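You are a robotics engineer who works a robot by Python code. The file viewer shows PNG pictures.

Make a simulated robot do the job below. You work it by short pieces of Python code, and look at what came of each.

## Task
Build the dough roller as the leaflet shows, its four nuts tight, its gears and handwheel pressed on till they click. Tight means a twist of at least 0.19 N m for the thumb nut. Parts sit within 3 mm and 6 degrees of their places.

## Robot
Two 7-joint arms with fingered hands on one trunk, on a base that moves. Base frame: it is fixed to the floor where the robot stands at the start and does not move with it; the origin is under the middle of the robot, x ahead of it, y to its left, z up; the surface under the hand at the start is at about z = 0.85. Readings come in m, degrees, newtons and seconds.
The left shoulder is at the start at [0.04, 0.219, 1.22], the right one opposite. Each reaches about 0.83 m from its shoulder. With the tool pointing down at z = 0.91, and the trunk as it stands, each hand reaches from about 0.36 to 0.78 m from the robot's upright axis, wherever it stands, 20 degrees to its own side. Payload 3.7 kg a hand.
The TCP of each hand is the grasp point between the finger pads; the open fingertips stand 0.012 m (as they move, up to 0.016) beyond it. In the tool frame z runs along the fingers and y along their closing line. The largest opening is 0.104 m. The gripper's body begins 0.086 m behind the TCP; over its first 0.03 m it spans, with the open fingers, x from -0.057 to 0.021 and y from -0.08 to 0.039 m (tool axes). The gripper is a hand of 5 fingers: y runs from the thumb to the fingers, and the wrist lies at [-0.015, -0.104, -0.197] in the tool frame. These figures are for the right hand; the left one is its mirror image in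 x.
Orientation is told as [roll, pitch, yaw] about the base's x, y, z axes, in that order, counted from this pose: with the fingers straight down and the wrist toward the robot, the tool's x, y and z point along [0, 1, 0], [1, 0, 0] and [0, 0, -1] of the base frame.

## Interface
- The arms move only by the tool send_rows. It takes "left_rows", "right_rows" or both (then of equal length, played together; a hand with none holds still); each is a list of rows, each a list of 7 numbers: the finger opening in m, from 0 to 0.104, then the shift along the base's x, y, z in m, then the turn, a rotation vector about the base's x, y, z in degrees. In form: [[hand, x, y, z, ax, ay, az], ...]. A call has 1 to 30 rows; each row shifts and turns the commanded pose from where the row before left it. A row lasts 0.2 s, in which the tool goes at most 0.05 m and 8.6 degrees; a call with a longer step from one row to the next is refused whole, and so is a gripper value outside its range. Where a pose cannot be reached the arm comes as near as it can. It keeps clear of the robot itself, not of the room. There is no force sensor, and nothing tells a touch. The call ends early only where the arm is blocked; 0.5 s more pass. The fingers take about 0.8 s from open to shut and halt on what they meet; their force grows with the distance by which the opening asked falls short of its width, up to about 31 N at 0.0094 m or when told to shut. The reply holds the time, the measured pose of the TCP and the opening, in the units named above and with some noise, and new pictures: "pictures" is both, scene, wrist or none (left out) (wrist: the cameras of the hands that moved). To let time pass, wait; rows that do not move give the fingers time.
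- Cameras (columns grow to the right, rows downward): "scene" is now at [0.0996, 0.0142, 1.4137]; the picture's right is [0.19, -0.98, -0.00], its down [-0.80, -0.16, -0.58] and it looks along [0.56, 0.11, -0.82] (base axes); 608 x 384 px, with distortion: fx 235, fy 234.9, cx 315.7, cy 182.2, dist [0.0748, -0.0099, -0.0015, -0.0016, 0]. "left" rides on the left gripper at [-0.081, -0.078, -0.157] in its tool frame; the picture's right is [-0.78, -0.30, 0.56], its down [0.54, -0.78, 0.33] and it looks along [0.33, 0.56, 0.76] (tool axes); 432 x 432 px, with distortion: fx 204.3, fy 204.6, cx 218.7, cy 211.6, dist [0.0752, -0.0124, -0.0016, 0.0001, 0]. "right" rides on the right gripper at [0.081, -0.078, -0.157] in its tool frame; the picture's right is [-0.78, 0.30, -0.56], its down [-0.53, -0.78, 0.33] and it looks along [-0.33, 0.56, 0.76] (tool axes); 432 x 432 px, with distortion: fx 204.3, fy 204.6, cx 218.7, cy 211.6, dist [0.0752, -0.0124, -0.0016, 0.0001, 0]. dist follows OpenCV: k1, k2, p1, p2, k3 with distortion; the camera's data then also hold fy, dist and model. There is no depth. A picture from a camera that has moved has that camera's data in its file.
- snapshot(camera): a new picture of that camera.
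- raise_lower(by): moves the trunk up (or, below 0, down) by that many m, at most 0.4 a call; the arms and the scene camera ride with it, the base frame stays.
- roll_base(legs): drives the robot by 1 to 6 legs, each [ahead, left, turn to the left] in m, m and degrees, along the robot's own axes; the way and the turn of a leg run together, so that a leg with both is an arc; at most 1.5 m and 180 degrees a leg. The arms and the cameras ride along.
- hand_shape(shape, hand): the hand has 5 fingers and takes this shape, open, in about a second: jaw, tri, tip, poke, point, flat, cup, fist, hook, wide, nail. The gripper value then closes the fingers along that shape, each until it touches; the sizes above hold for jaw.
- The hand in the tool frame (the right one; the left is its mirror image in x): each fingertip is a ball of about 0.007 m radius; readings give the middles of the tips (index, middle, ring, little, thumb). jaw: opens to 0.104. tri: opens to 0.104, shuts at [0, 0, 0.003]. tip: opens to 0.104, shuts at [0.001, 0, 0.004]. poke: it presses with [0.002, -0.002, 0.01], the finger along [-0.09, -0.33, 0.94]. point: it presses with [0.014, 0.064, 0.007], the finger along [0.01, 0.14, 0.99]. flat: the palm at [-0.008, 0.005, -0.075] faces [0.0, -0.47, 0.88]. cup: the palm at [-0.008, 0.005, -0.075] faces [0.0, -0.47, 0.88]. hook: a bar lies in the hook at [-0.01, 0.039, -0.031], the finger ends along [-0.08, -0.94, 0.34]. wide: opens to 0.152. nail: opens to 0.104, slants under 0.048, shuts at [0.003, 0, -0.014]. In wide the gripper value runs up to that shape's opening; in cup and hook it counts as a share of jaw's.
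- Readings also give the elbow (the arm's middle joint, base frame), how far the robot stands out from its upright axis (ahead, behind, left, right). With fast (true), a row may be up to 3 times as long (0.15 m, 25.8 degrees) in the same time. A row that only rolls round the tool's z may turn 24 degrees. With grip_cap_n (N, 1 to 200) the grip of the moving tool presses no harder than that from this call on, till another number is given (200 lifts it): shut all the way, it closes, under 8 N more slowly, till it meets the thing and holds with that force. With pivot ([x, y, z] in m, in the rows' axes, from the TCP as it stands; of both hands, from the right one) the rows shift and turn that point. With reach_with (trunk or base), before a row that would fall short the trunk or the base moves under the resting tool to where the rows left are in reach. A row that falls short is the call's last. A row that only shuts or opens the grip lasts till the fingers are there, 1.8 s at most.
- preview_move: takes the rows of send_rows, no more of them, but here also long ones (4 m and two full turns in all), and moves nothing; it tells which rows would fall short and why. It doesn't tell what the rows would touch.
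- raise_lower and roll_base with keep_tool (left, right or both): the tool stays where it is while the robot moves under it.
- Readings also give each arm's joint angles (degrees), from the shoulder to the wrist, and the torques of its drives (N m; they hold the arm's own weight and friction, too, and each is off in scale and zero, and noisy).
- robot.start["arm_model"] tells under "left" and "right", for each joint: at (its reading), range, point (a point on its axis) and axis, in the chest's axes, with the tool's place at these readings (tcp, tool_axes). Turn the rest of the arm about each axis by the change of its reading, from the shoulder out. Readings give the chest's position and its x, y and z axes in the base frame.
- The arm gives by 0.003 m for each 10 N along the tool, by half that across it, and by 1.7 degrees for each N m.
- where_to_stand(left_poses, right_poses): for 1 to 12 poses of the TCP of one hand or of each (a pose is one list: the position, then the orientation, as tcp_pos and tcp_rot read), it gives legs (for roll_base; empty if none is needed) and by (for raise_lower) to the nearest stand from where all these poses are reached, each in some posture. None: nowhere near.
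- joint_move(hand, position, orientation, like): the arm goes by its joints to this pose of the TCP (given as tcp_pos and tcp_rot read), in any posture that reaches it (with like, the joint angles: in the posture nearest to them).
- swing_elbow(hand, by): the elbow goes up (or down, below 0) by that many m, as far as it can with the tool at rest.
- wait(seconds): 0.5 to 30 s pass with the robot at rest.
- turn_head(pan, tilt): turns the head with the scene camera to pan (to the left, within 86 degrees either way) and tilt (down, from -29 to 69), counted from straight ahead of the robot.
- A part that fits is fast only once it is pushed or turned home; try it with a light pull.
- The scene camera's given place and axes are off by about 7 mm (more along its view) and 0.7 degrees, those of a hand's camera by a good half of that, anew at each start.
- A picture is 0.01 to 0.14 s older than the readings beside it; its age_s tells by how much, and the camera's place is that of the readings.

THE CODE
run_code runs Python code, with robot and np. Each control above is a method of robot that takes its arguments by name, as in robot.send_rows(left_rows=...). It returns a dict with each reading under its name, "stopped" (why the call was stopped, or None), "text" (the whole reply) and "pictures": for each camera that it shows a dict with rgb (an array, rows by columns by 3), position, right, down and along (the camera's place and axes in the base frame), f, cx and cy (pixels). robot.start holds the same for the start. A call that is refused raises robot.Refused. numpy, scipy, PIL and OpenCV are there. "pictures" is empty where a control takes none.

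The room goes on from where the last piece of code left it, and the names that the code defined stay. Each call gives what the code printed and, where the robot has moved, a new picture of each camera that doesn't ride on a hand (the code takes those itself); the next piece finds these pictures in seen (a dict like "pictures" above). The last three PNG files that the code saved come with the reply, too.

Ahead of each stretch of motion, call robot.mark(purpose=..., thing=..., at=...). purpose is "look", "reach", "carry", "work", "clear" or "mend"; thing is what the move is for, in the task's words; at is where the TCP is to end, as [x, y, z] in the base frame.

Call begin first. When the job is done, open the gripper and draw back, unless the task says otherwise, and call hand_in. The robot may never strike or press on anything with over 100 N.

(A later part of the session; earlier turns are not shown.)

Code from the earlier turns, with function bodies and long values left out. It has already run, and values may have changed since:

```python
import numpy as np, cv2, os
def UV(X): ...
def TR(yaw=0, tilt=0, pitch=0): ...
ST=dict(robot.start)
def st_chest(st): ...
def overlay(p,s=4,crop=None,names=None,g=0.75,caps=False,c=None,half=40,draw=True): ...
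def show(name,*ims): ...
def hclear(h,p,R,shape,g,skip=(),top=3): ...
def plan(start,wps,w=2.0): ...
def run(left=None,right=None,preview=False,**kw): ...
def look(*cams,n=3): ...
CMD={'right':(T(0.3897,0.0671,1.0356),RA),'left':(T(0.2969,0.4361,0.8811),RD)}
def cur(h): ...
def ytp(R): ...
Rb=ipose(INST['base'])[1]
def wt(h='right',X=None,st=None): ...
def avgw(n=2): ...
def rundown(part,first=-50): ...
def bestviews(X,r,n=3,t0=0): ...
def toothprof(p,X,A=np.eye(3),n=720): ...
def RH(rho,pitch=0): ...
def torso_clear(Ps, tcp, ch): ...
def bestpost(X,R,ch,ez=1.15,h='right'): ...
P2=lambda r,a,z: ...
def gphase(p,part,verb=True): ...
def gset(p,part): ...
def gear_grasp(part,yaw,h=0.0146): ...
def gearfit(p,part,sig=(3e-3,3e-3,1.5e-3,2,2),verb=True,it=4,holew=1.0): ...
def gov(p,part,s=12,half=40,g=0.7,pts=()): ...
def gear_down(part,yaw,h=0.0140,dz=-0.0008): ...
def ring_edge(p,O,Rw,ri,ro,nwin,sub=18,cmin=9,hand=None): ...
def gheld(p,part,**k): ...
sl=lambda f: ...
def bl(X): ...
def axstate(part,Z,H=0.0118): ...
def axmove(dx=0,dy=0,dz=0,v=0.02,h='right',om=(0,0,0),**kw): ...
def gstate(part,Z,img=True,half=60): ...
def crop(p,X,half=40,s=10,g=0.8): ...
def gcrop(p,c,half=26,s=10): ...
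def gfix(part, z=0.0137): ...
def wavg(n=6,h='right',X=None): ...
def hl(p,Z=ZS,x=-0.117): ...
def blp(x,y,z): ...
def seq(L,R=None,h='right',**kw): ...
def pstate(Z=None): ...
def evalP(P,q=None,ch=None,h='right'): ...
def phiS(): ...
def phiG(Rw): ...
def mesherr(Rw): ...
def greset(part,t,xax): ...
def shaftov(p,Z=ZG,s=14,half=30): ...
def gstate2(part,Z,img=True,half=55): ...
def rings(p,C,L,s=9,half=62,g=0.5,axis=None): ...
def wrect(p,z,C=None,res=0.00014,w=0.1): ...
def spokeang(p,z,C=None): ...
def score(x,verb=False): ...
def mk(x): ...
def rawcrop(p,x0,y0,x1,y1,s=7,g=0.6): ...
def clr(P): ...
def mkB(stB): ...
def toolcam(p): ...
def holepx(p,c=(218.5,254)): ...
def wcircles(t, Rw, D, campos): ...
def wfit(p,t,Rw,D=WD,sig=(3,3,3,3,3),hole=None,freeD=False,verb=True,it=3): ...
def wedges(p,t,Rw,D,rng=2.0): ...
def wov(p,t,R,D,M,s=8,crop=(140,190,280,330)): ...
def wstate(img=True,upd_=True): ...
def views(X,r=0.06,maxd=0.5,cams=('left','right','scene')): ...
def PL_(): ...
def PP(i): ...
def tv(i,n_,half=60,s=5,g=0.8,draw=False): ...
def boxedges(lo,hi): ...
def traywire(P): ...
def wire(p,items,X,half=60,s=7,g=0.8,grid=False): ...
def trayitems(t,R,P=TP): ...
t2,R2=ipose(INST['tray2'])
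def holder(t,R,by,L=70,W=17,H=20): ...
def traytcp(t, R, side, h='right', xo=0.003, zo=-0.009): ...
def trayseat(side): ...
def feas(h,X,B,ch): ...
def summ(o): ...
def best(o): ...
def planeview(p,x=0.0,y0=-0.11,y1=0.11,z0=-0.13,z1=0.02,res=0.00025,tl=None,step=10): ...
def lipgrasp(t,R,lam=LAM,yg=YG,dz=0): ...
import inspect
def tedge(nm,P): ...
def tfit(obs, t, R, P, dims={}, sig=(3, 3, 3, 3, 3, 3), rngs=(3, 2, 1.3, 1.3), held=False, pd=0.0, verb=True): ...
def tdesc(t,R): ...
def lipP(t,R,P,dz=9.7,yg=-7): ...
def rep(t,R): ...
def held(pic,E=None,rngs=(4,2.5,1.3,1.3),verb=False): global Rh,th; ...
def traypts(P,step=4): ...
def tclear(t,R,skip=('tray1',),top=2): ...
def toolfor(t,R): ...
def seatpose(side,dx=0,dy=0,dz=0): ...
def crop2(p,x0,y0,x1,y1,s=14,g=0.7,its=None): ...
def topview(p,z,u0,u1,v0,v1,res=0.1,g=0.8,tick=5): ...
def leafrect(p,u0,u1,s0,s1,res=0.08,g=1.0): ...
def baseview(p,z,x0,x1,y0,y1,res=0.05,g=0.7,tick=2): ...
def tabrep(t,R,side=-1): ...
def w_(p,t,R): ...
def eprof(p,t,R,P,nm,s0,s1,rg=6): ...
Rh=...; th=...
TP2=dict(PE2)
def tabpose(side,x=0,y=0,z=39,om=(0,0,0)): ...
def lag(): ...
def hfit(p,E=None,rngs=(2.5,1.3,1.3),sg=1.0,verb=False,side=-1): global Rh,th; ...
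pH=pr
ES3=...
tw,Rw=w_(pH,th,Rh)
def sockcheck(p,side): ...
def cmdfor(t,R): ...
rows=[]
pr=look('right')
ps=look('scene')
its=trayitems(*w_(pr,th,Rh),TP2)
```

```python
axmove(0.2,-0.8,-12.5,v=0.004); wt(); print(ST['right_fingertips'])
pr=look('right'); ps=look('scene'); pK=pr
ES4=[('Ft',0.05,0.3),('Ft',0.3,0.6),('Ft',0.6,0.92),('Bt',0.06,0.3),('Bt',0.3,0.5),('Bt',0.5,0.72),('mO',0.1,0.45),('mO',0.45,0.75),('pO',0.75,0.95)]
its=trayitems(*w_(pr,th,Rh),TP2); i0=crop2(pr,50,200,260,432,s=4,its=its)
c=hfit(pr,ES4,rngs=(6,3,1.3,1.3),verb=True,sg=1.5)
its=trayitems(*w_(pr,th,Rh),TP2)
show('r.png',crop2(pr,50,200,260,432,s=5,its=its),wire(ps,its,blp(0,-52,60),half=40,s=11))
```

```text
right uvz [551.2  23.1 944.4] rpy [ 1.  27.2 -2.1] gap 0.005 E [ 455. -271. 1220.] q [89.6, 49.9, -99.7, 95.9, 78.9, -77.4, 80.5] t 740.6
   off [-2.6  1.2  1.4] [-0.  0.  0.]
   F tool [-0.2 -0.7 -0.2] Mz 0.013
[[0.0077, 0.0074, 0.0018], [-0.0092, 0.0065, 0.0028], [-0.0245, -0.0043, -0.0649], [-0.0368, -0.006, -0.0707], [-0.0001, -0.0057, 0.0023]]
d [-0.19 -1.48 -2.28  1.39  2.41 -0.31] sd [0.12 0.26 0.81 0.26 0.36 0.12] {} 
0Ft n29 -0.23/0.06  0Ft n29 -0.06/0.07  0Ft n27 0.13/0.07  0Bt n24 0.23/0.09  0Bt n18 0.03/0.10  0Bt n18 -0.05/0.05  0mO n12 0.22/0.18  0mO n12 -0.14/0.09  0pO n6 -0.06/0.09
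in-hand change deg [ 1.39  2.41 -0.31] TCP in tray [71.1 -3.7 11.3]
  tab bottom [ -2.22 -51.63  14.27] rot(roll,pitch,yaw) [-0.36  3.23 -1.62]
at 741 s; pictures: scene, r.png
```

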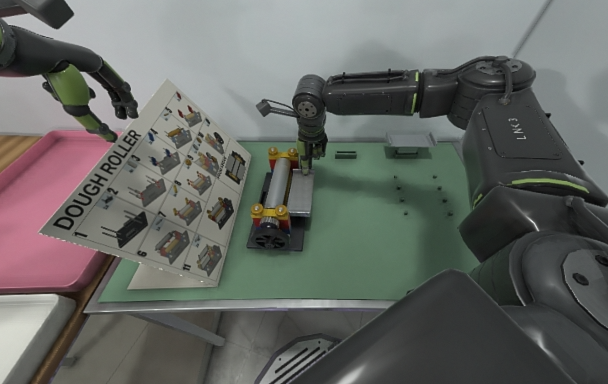

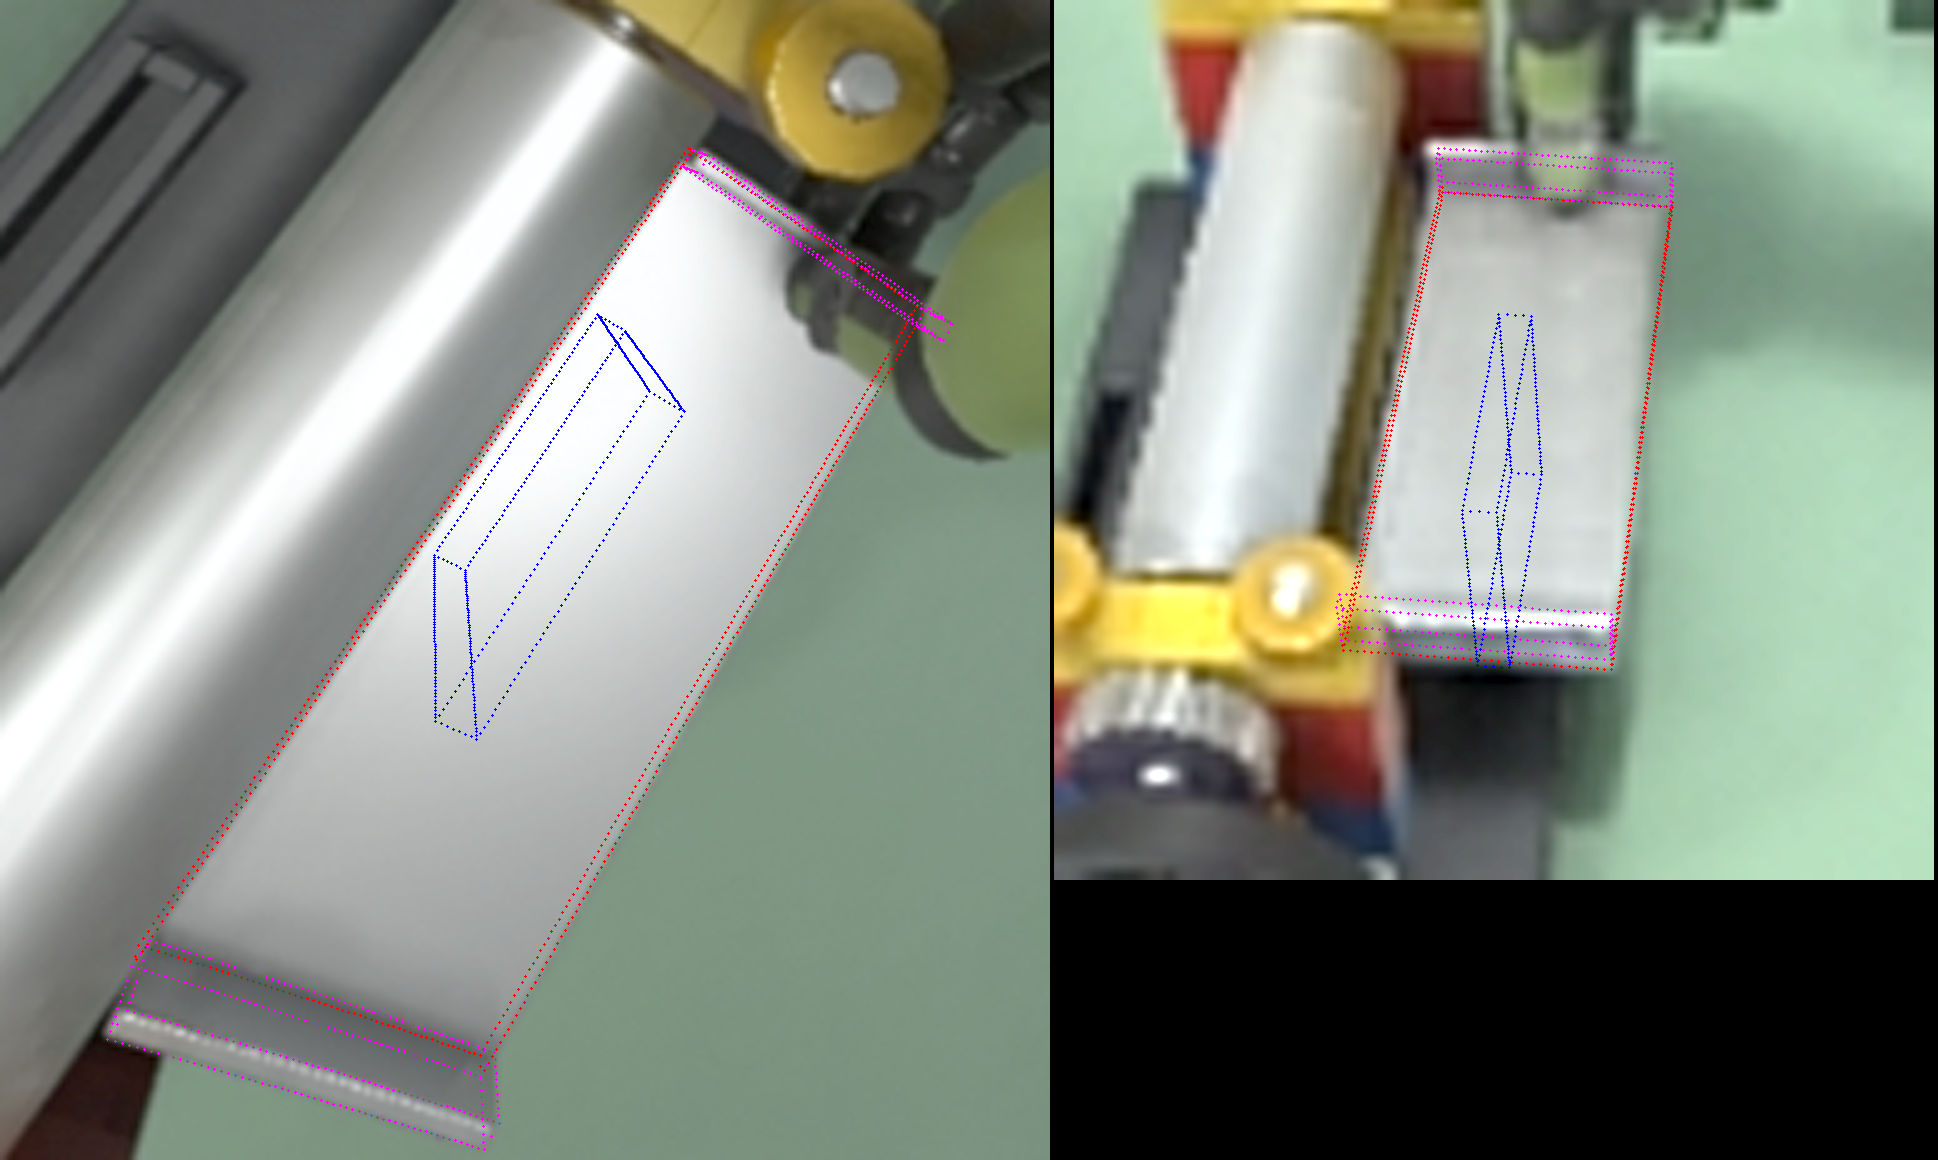

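```python
p0,R0=CMD['right']
pe=p0+Rb@np.array([0,-0.036,0.04])
robot.mark(purpose='clear',thing='first tray',at=[float(x) for x in pe])
rows=[(p0,R0,0.010),(p0,R0,0.016),(p0,R0,0.016)]+plan((p0,R0,0.016),[dict(p=p0+Rb@np.array([0,-0.002,0.022]),R=R0,g=0.016,v=0.008),dict(p=pe,R=R0,g=0.016,v=0.015)])
for p_,R_,g_ in rows[2:]: print((bl(p_)*1e3).round(0),hclear('right',p_+lag()[0],R_,'tri',g_,skip=('tray1',),top=1))
run(right=rows); wt()
pr=look('right'); ps=look('scene'); pL=pr
ts,Rs=tabpose(-1,0,0,12.8); its=trayitems(ts,Rs,TP2)
show('r.png',crop2(pr,30,170,260,432,s=5,its=its),wire(ps,its,blp(0,-52,60),half=38,s=11))
```

```text
[ 76. -63.  86.] [(5.1, 'red2', 'ix2')]
[ 76. -63.  88.] [(5.3, 'red2', 'ix2')]
[ 76. -64.  93.] [(5.7, 'red2', 'ix2')]
[ 76. -65. 100.] [(6.4, 'red2', 'ix2')]
[ 76. -68. 107.] [(9.6, 'red2', 'ix2')]
[ 76. -76. 114.] [(18.1, 'red2', 'ix2')]
[ 76. -88. 120.] [(30.5, 'cap1', 'ix2')]
[ 76. -97. 125.] [(38.9, 'cap1', 'ix2')]
[ 76. -99. 126.] [(41.7, 'cap1', 'ix2')]
right uvz [549.1 -15.  985.4] rpy [ 1.  27.4 -2. ] gap 0.0169 E [ 445. -306. 1238.] q [93.9, 56.8, -98.2, 100.9, 81.7, -81.6, 77.5] t 744.2
   off [-2.3 -0.9  2.4] [-0.1  0.2  0.1]
   F tool [0.3 0.5 0.9] Mz 0.013
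at 744 s; pictures: scene, r.png
```

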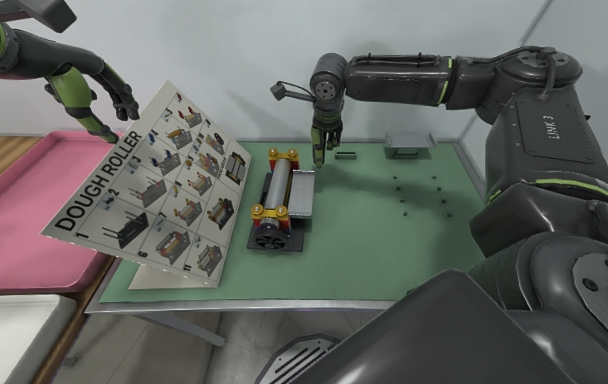

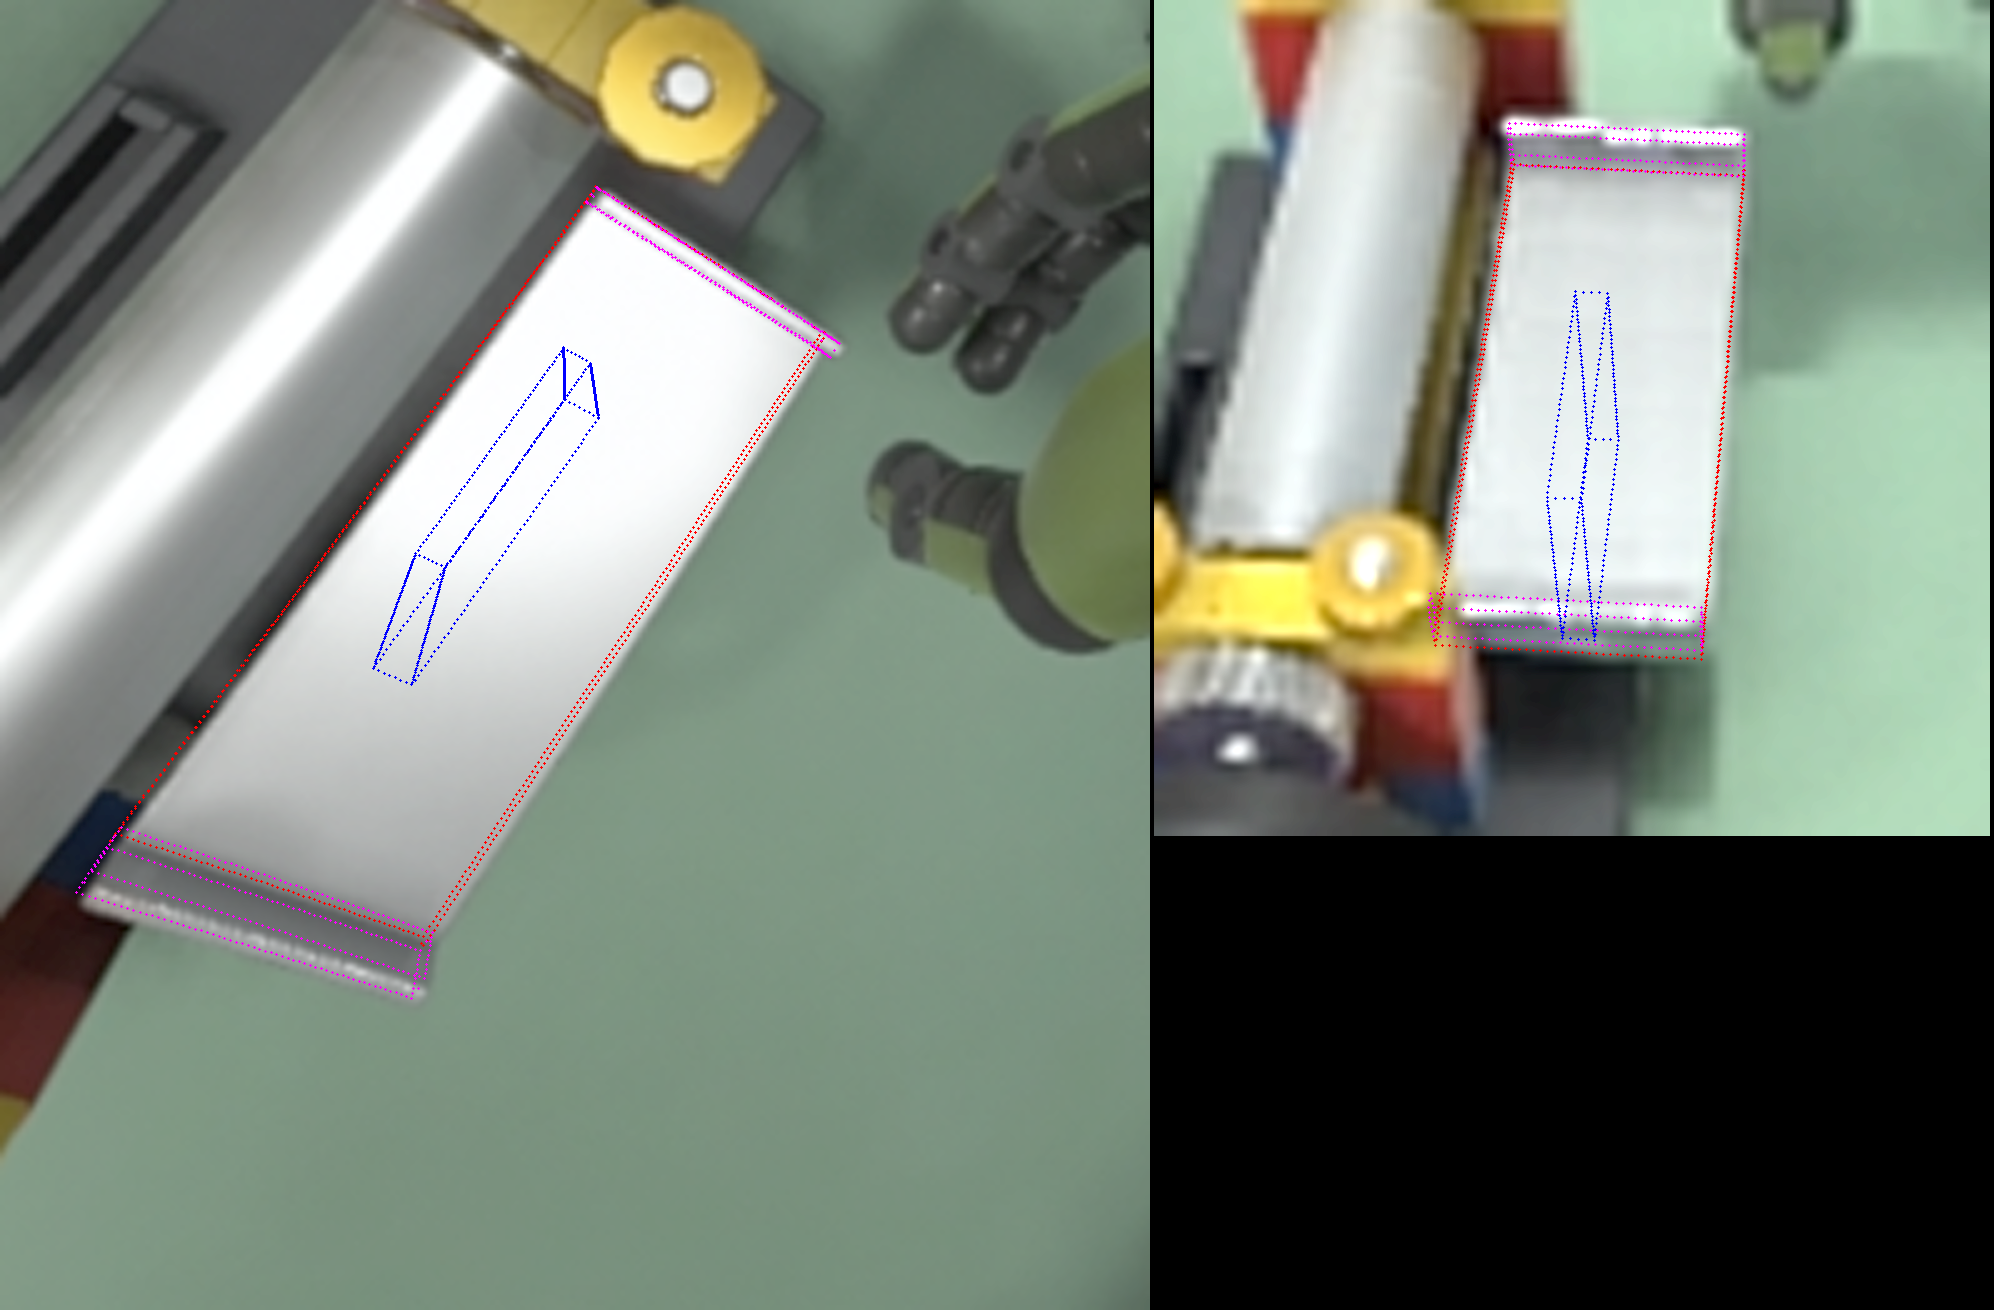

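```python
sL=ps; CHR=('mO',)
EL=[('Ft',0.05,0.3),('Ft',0.3,0.6),('Ft',0.6,0.92),('Bt',0.06,0.3),('Bt',0.3,0.6),('Bt',0.6,0.92),('mO',0.1,0.45),('mO',0.45,0.8),('pO',0.1,0.5),('pO',0.5,0.92),('pEB',0.2,0.8)]
tr1,Rr1,_=tfit2([(pL,EL)],ts,Rs,TP2,rngs=(3,2,1.3,1.3)); tabrep(tr1,Rr1); print((bl(tr1)*1e3).round(1))
tr1b,Rr1b,_=tfit2([(pL,EL)],ts,Rs,TP2,dims=dict(W=1),rngs=(3,2,1.3,1.3)); tabrep(tr1b,Rr1b); print((bl(tr1b)*1e3).round(1))
show('a.png',sockcheck(pL,1))
its=trayitems(tr1,Rr1,TP2); show('r.png',crop2(pL,30,190,220,390,s=6,its=its),wire(sL,its,blp(0,-52,60),half=35,s=11))
```

```text
d [-0.12 -1.37  1.01  0.69  1.15 -0.05] sd [0.1  0.08 0.38 0.42 0.32 0.09] {} 
0Ft n23 -0.06/0.09  0Ft n25 -0.06/0.05  0Ft n23 0.05/0.07  0Bt n19 0.18/0.10  0Bt n22 -0.06/0.05  0Bt n21 -0.09/0.05  0mO n11 0.02/0.14  0mO n12 0.02/0.20  0pO n10 -0.03/0.04  0pO n12 -0.01/0.08  0pEB n2 -0.16/0.05
  tab bottom [ -1.44 -52.58  13.89] rot(roll,pitch,yaw) [ 0.69  1.15 -0.05]
[ -0.1 -58.8  79.8]
d [ 0.02 -1.21  1.74  0.28  0.57  0.05] sd [0.15 0.15 0.68 0.52 0.54 0.12] {'W': (np.float64(58.7), np.float64(0.24))} 
0Ft n23 0.02/0.10  0Ft n25 -0.04/0.06  0Ft n24 0.01/0.07  0Bt n19 0.08/0.07  0Bt n22 -0.08/0.03  0Bt n21 -0.07/0.05  0mO n11 -0.03/0.16  0mO n12 0.05/0.20  0pO n10 0.01/0.05  0pO n12 -0.02/0.07  0pEB n2 -0.17/0.05
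  tab bottom [ -0.64 -52.88  14.57] rot(roll,pitch,yaw) [0.28 0.57 0.05]
[  0.  -58.6  80.5]
[(61.7, -15.9), (60.1, 9.9), (55.9, -19.1), (50.55, 11.3), (45.95, 9.3), (42.0, -16.4)]
[(61.5, -16.3), (60.0, 9.9), (55.85, -16.6), (50.4, 12.5), (45.8, 8.0), (41.95, -14.5)]
[(-34.85, 3.4), (-31.3, -17.2), (31.05, 13.7), (35.35, -8.4), (38.95, 3.1), (41.5, 3.1)]
at 744 s; pictures: a.png, r.png
```

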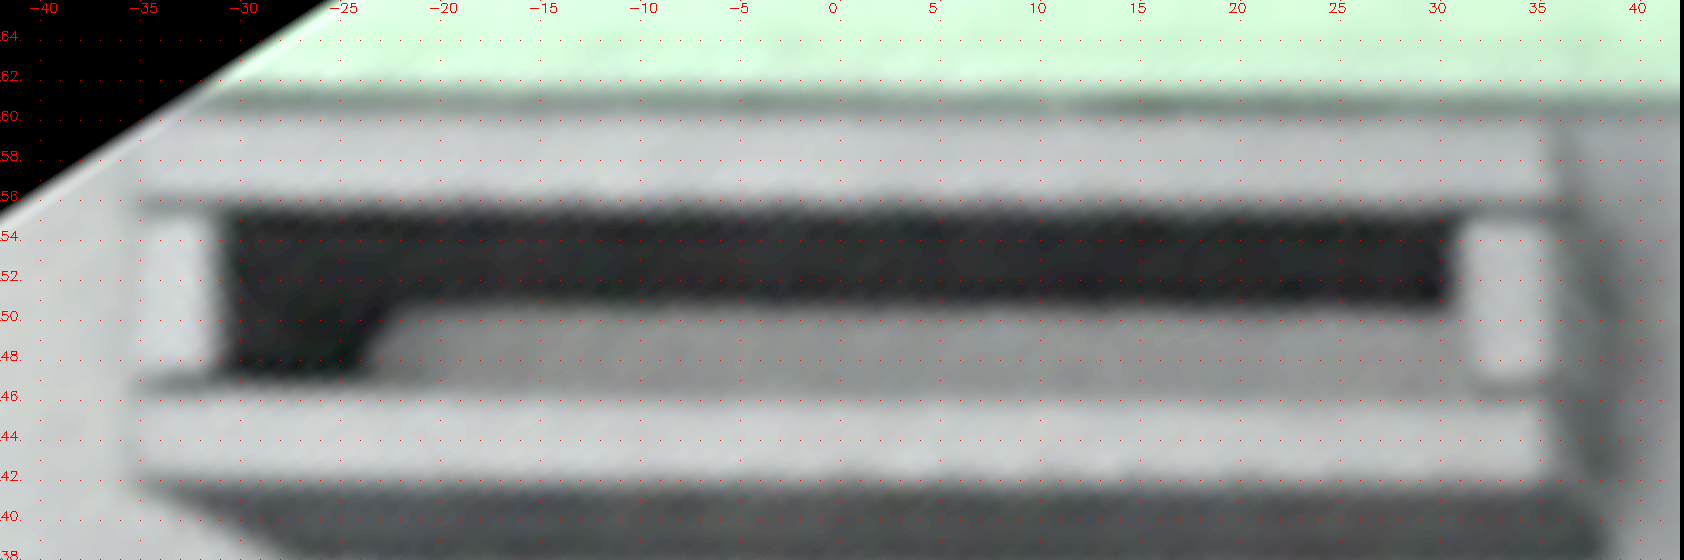

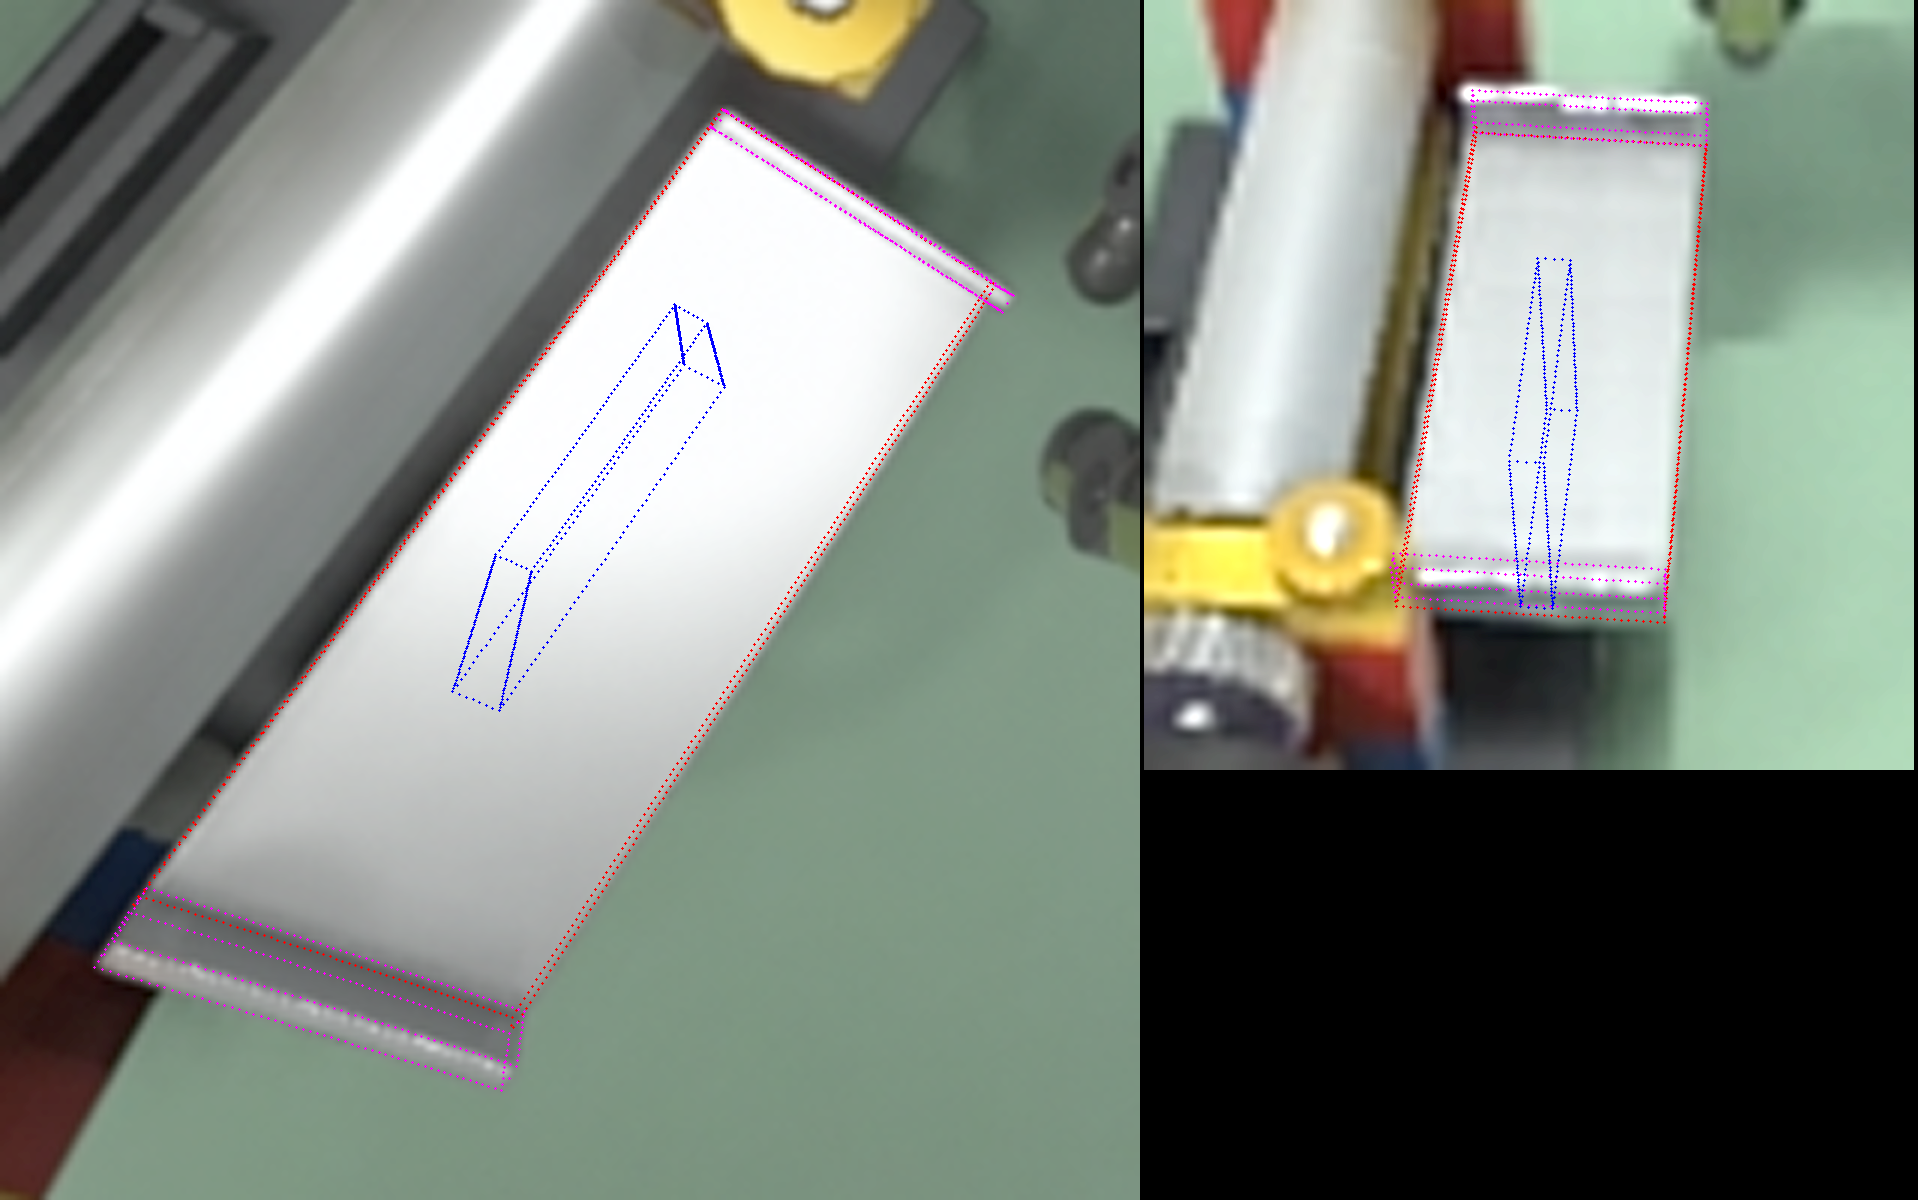

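```python
TP2['bh']=67.2
q0=np.array(ST['right_joint angles']); CH=st_chest(ST)
t2b=t2+np.array([0,0,0.0008]); pg=lipP(t2b,R2,TP2,dz=8.5,yg=-7); Rg=TR(90,0.3,-26)
print(UV(pg)*1e3)
P=plan(cur('right'),[dict(p=pg+np.array([0,0,0.055]),R=Rg,g=0.016,v=0.03),dict(p=pg+np.array([0,0,0.022]),R=Rg,g=0.016,v=0.012)],w=2.0); print(len(P))
Q,mar,c,e,an=evalP(P); print(Q[-1].round(0),mar.round(0),(c*1e3).round(0),e,an)
for p_,R_,g_ in P: print((UV(p_)*1e3).round(0),np.round(ytp(R_),0),round(g_,3),hclear('right',p_,R_,'tri',max(g_,0.016),skip=('tray1',),top=2))
run(right=P,preview=True)
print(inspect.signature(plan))
```

```text
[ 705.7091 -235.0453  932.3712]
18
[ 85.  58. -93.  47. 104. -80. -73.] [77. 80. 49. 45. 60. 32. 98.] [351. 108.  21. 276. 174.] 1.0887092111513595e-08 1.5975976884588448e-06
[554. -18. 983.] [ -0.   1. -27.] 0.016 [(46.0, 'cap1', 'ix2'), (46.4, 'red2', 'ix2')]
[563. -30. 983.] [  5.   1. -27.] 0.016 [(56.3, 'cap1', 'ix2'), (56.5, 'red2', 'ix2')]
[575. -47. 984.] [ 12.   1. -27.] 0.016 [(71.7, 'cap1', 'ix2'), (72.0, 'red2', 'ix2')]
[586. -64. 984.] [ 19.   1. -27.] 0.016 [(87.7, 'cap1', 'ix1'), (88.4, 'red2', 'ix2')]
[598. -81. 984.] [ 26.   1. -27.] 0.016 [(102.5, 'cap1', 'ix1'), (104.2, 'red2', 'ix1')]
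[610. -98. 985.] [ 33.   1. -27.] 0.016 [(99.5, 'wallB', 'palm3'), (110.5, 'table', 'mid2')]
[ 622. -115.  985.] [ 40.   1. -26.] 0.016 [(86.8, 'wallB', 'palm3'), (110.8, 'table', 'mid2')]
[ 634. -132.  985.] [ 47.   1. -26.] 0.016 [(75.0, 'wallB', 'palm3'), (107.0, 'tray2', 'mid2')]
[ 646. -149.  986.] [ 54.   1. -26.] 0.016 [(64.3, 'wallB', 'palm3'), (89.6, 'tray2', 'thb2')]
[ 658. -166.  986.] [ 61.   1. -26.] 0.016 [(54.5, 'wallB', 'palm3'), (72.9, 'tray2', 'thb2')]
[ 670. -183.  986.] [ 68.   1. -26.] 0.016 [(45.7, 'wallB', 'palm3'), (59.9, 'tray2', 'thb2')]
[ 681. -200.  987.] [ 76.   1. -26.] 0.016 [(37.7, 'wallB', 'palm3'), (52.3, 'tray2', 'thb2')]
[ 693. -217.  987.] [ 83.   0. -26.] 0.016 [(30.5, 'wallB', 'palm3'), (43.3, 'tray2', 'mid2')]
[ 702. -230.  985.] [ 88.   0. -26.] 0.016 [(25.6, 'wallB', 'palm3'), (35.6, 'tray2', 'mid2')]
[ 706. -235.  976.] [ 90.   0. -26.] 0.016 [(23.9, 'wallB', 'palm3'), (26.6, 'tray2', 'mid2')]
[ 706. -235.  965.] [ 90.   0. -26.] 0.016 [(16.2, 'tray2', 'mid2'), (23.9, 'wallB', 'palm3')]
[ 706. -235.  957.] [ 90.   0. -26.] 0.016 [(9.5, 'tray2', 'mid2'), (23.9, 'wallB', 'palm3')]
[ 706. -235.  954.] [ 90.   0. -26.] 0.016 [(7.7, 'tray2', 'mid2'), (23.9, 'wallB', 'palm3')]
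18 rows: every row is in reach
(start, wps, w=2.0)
at 744 s; pictures: scene
```

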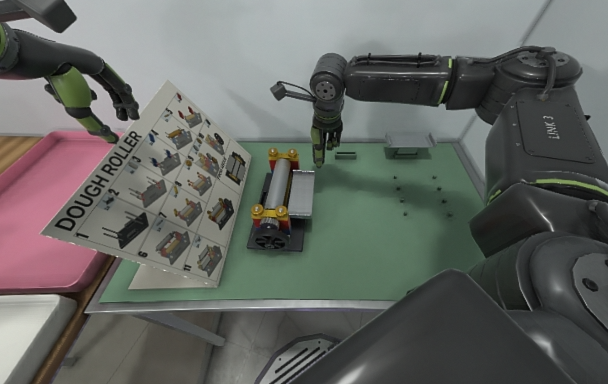

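```python
robot.mark(purpose='reach',thing='second tray',at=[float(x) for x in pg])
run(right=P); wt()
pr=look('right'); ps=look('scene'); pM=pr
its=trayitems(t2b,R2,TP2)
show('r.png',crop2(pr,50,200,260,432,s=5,its=its),wire(ps,its,pg,half=40,s=11))
show('f.png',overlay(pr,2,draw=False))
```

```text
right uvz [ 705.7 -233.6  955.1] rpy [ 0.6 25.9 90.1] gap 0.0169 E [ 439. -318. 1212.] q [86.7, 59.1, -94.5, 48.6, 104.4, -80.2, -72.2] t 748.3
   off [0.  1.4 0.7] [ 0.1  0.3 -0. ]
   F tool [0.2 0.3 0.7] Mz -0.059
at 748 s; pictures: scene, r.png, f.png
```

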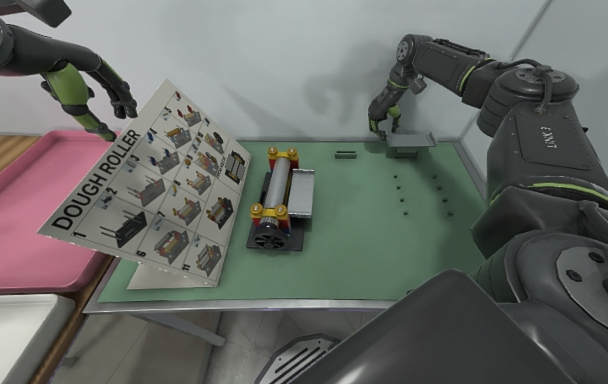

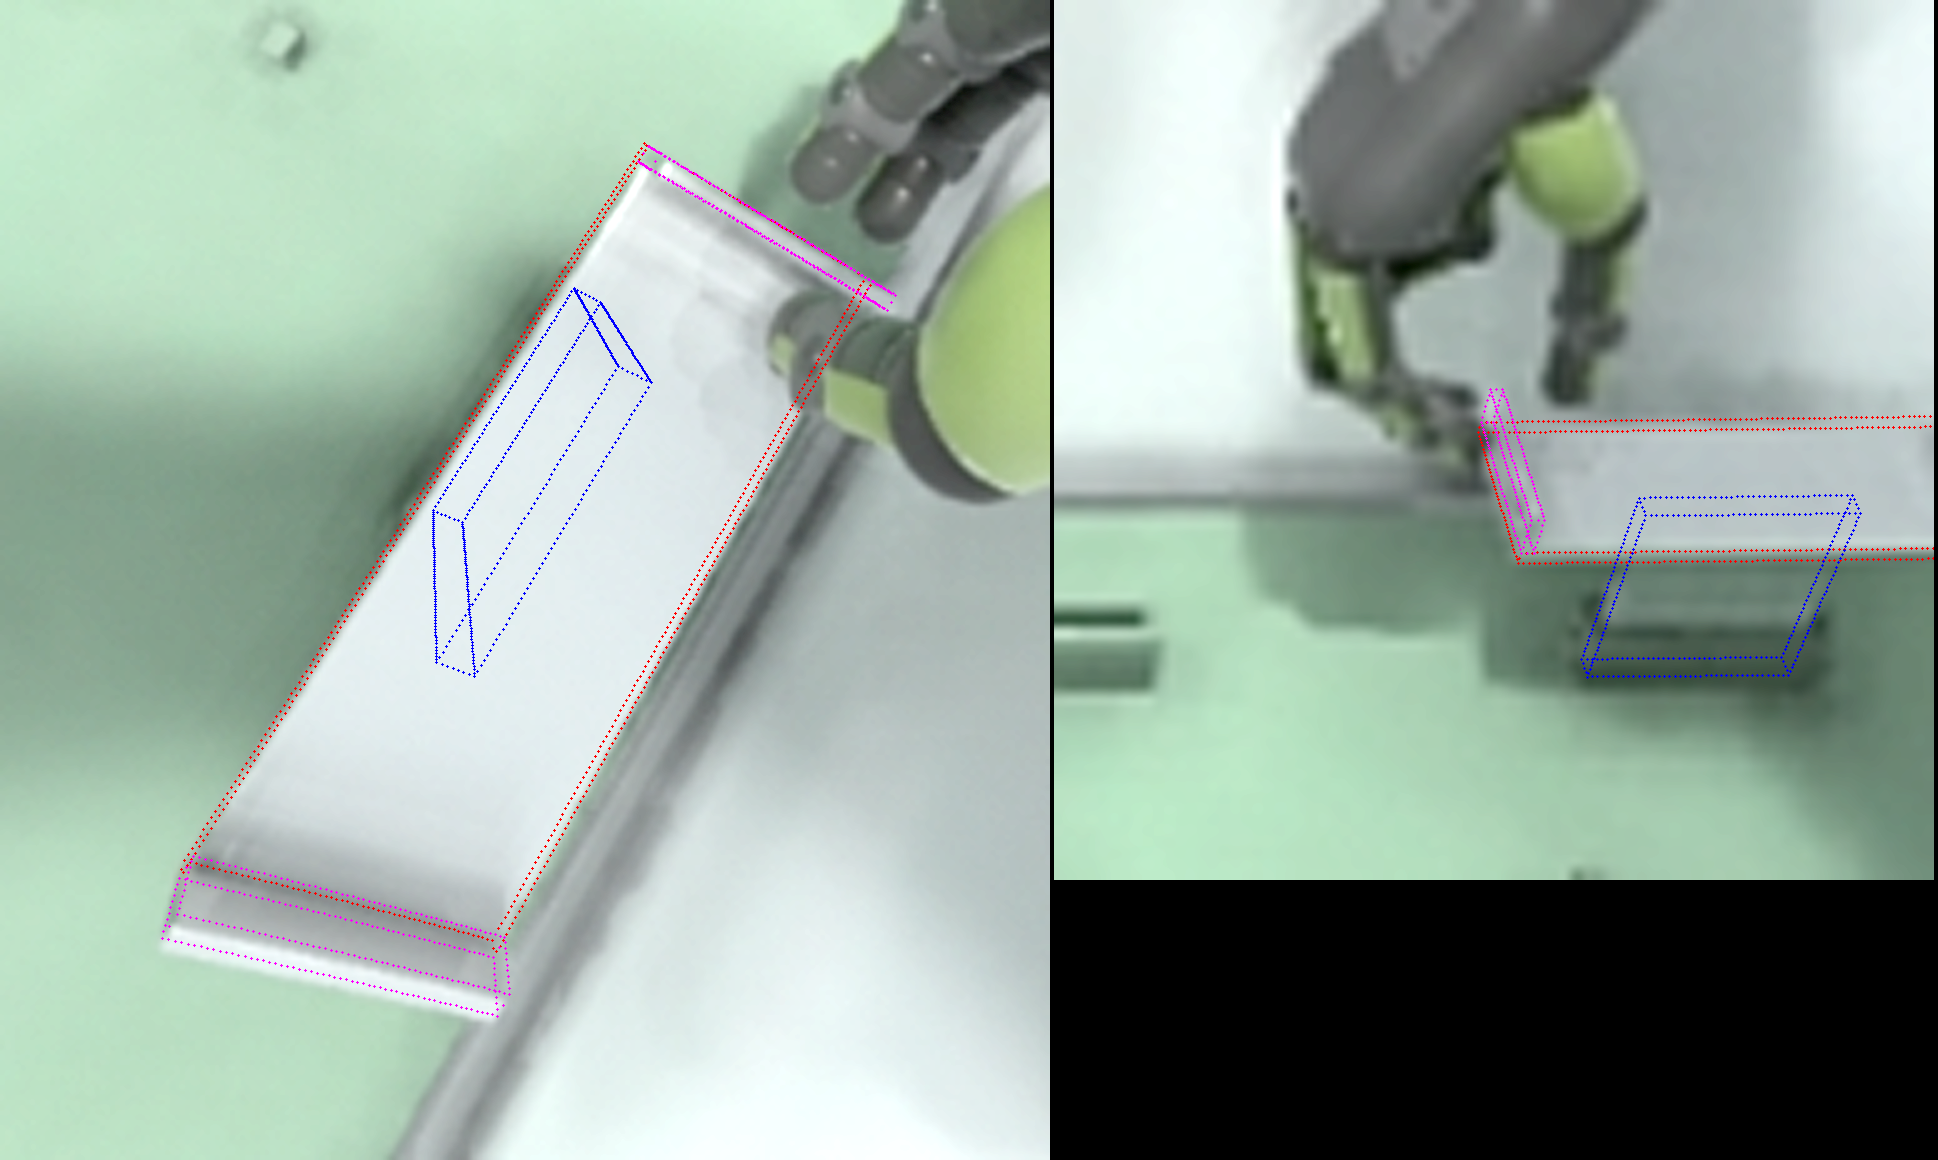

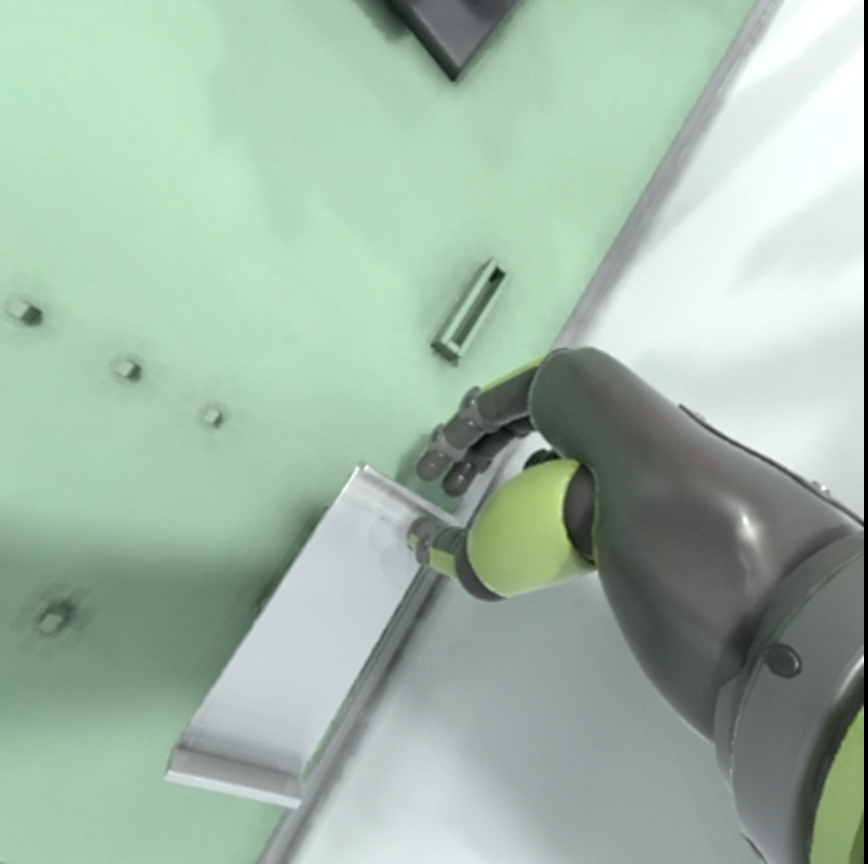

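```python
CHR=('mO','pO')
EM=[('Ft',0.05,0.3),('Ft',0.3,0.6),('Ft',0.6,0.92),('Bt',0.06,0.3),('Bt',0.3,0.5),('Bt',0.5,0.75),('mO',0.1,0.5),('mO',0.5,0.95),('pO',0.25,0.9)]
t2,R2,_=tfit2([(pM,EM)],t2b,R2,TP2,rngs=(3,2,1.3,1.3),sig=(2,2,1,2,0.3,1)); tdesc(t2,R2); rep(t2,R2)
print('tab at mid-holder',(UV(t2+R2@np.array([0,5.4,-56])*1e-3)*1e3).round(1))
show('a.png',np.hstack([topview(pM,878.8,665,708,-350,-262)[0],topview(pM,878.8,672,715,-150,-62)[0]]))
pg=lipP(t2,R2,TP2,dz=8.3,yg=-6.5)
# planned in-hand pose
thp,Rhp=Rg.T@(t2-pg),Rg.T@R2
th_,Rh_=th,Rh; th,Rh=thp,Rhp
for z in (12.8,39,70,100,135,155):
    t_,R_=tabpose(1,0,0,z); a,B=toolfor(t_,R_); print(z,(UV(a)*1e3).round(0),ytp(B).round(1),hclear('right',a,B,'tri',0.006,skip=('tray1','tray2'),top=2),tclear(t_,R_,skip=('tray1','tray2','base'),top=3))
```

```text
d [-0.33  0.13  1.73  1.42 -0.3  -0.47] sd [0.14 0.14 0.37 0.23 0.28 0.12] {} 
0Ft n21 0.01/0.15  0Ft n26 0.07/0.14  0Ft n25 -0.02/0.25  0Bt n20 0.01/0.14  0Bt n15 -0.04/0.08  0Bt n18 -0.07/0.07  0mO n13 -0.11/0.14  0mO n16 0.09/0.18  0pO n17 0.02/0.29
uvz [ 698.6 -306.8  925.7] yaw 89.66 slope x 0.31 slope y 2.67
TCP in tray [73.8 -5.3 28.4] tips [array([85.2,  2.2, 19.3]), array([ 85.2, -13.2,  18.3]), array([58.9, -5.1, 32.9])]
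tab at mid-holder [ 690.6 -306.4  870. ]
12.8 [415. 158. 945.] [175.3  -2.7 -26.3] [(7.3, 'red1', 'ix2'), (10.0, 'nutC', 'thb0')] [(9.9, 'gold'), (11.9, 'red2'), (12.0, 'red1')]
39 [415. 158. 971.] [175.3  -2.7 -26.3] [(7.0, 'cap2', 'ix2'), (7.8, 'red1', 'ix2')] [(8.9, 'silver'), (11.8, 'cap1'), (11.9, 'cap2')]
70 [ 415.  158. 1002.] [175.3  -2.7 -26.3] [(9.7, 'nutC', 'ix2'), (13.4, 'cap2', 'ix2')] [(8.8, 'nutC'), (8.9, 'nutD'), (14.5, 'cap2')]
100 [ 415.  158. 1032.] [175.3  -2.7 -26.3] [(27.1, 'nutC', 'ix2'), (30.3, 'base', 'ix2')] [(25.0, 'nutC'), (25.1, 'nutD'), (29.1, 'silver')]
135 [ 415.  158. 1067.] [175.3  -2.7 -26.3] [(58.2, 'base', 'ix2'), (58.7, 'nutC', 'ix2')] [(36.9, 'silver'), (53.0, 'nutC'), (53.1, 'nutD')]
155 [ 415.  158. 1087.] [175.3  -2.7 -26.3] [(76.6, 'base', 'ix2'), (78.0, 'nutC', 'ix2')] [(49.3, 'silver'), (55.1, 'nutC'), (55.2, 'nutD')]
at 748 s; pictures: a.png
```

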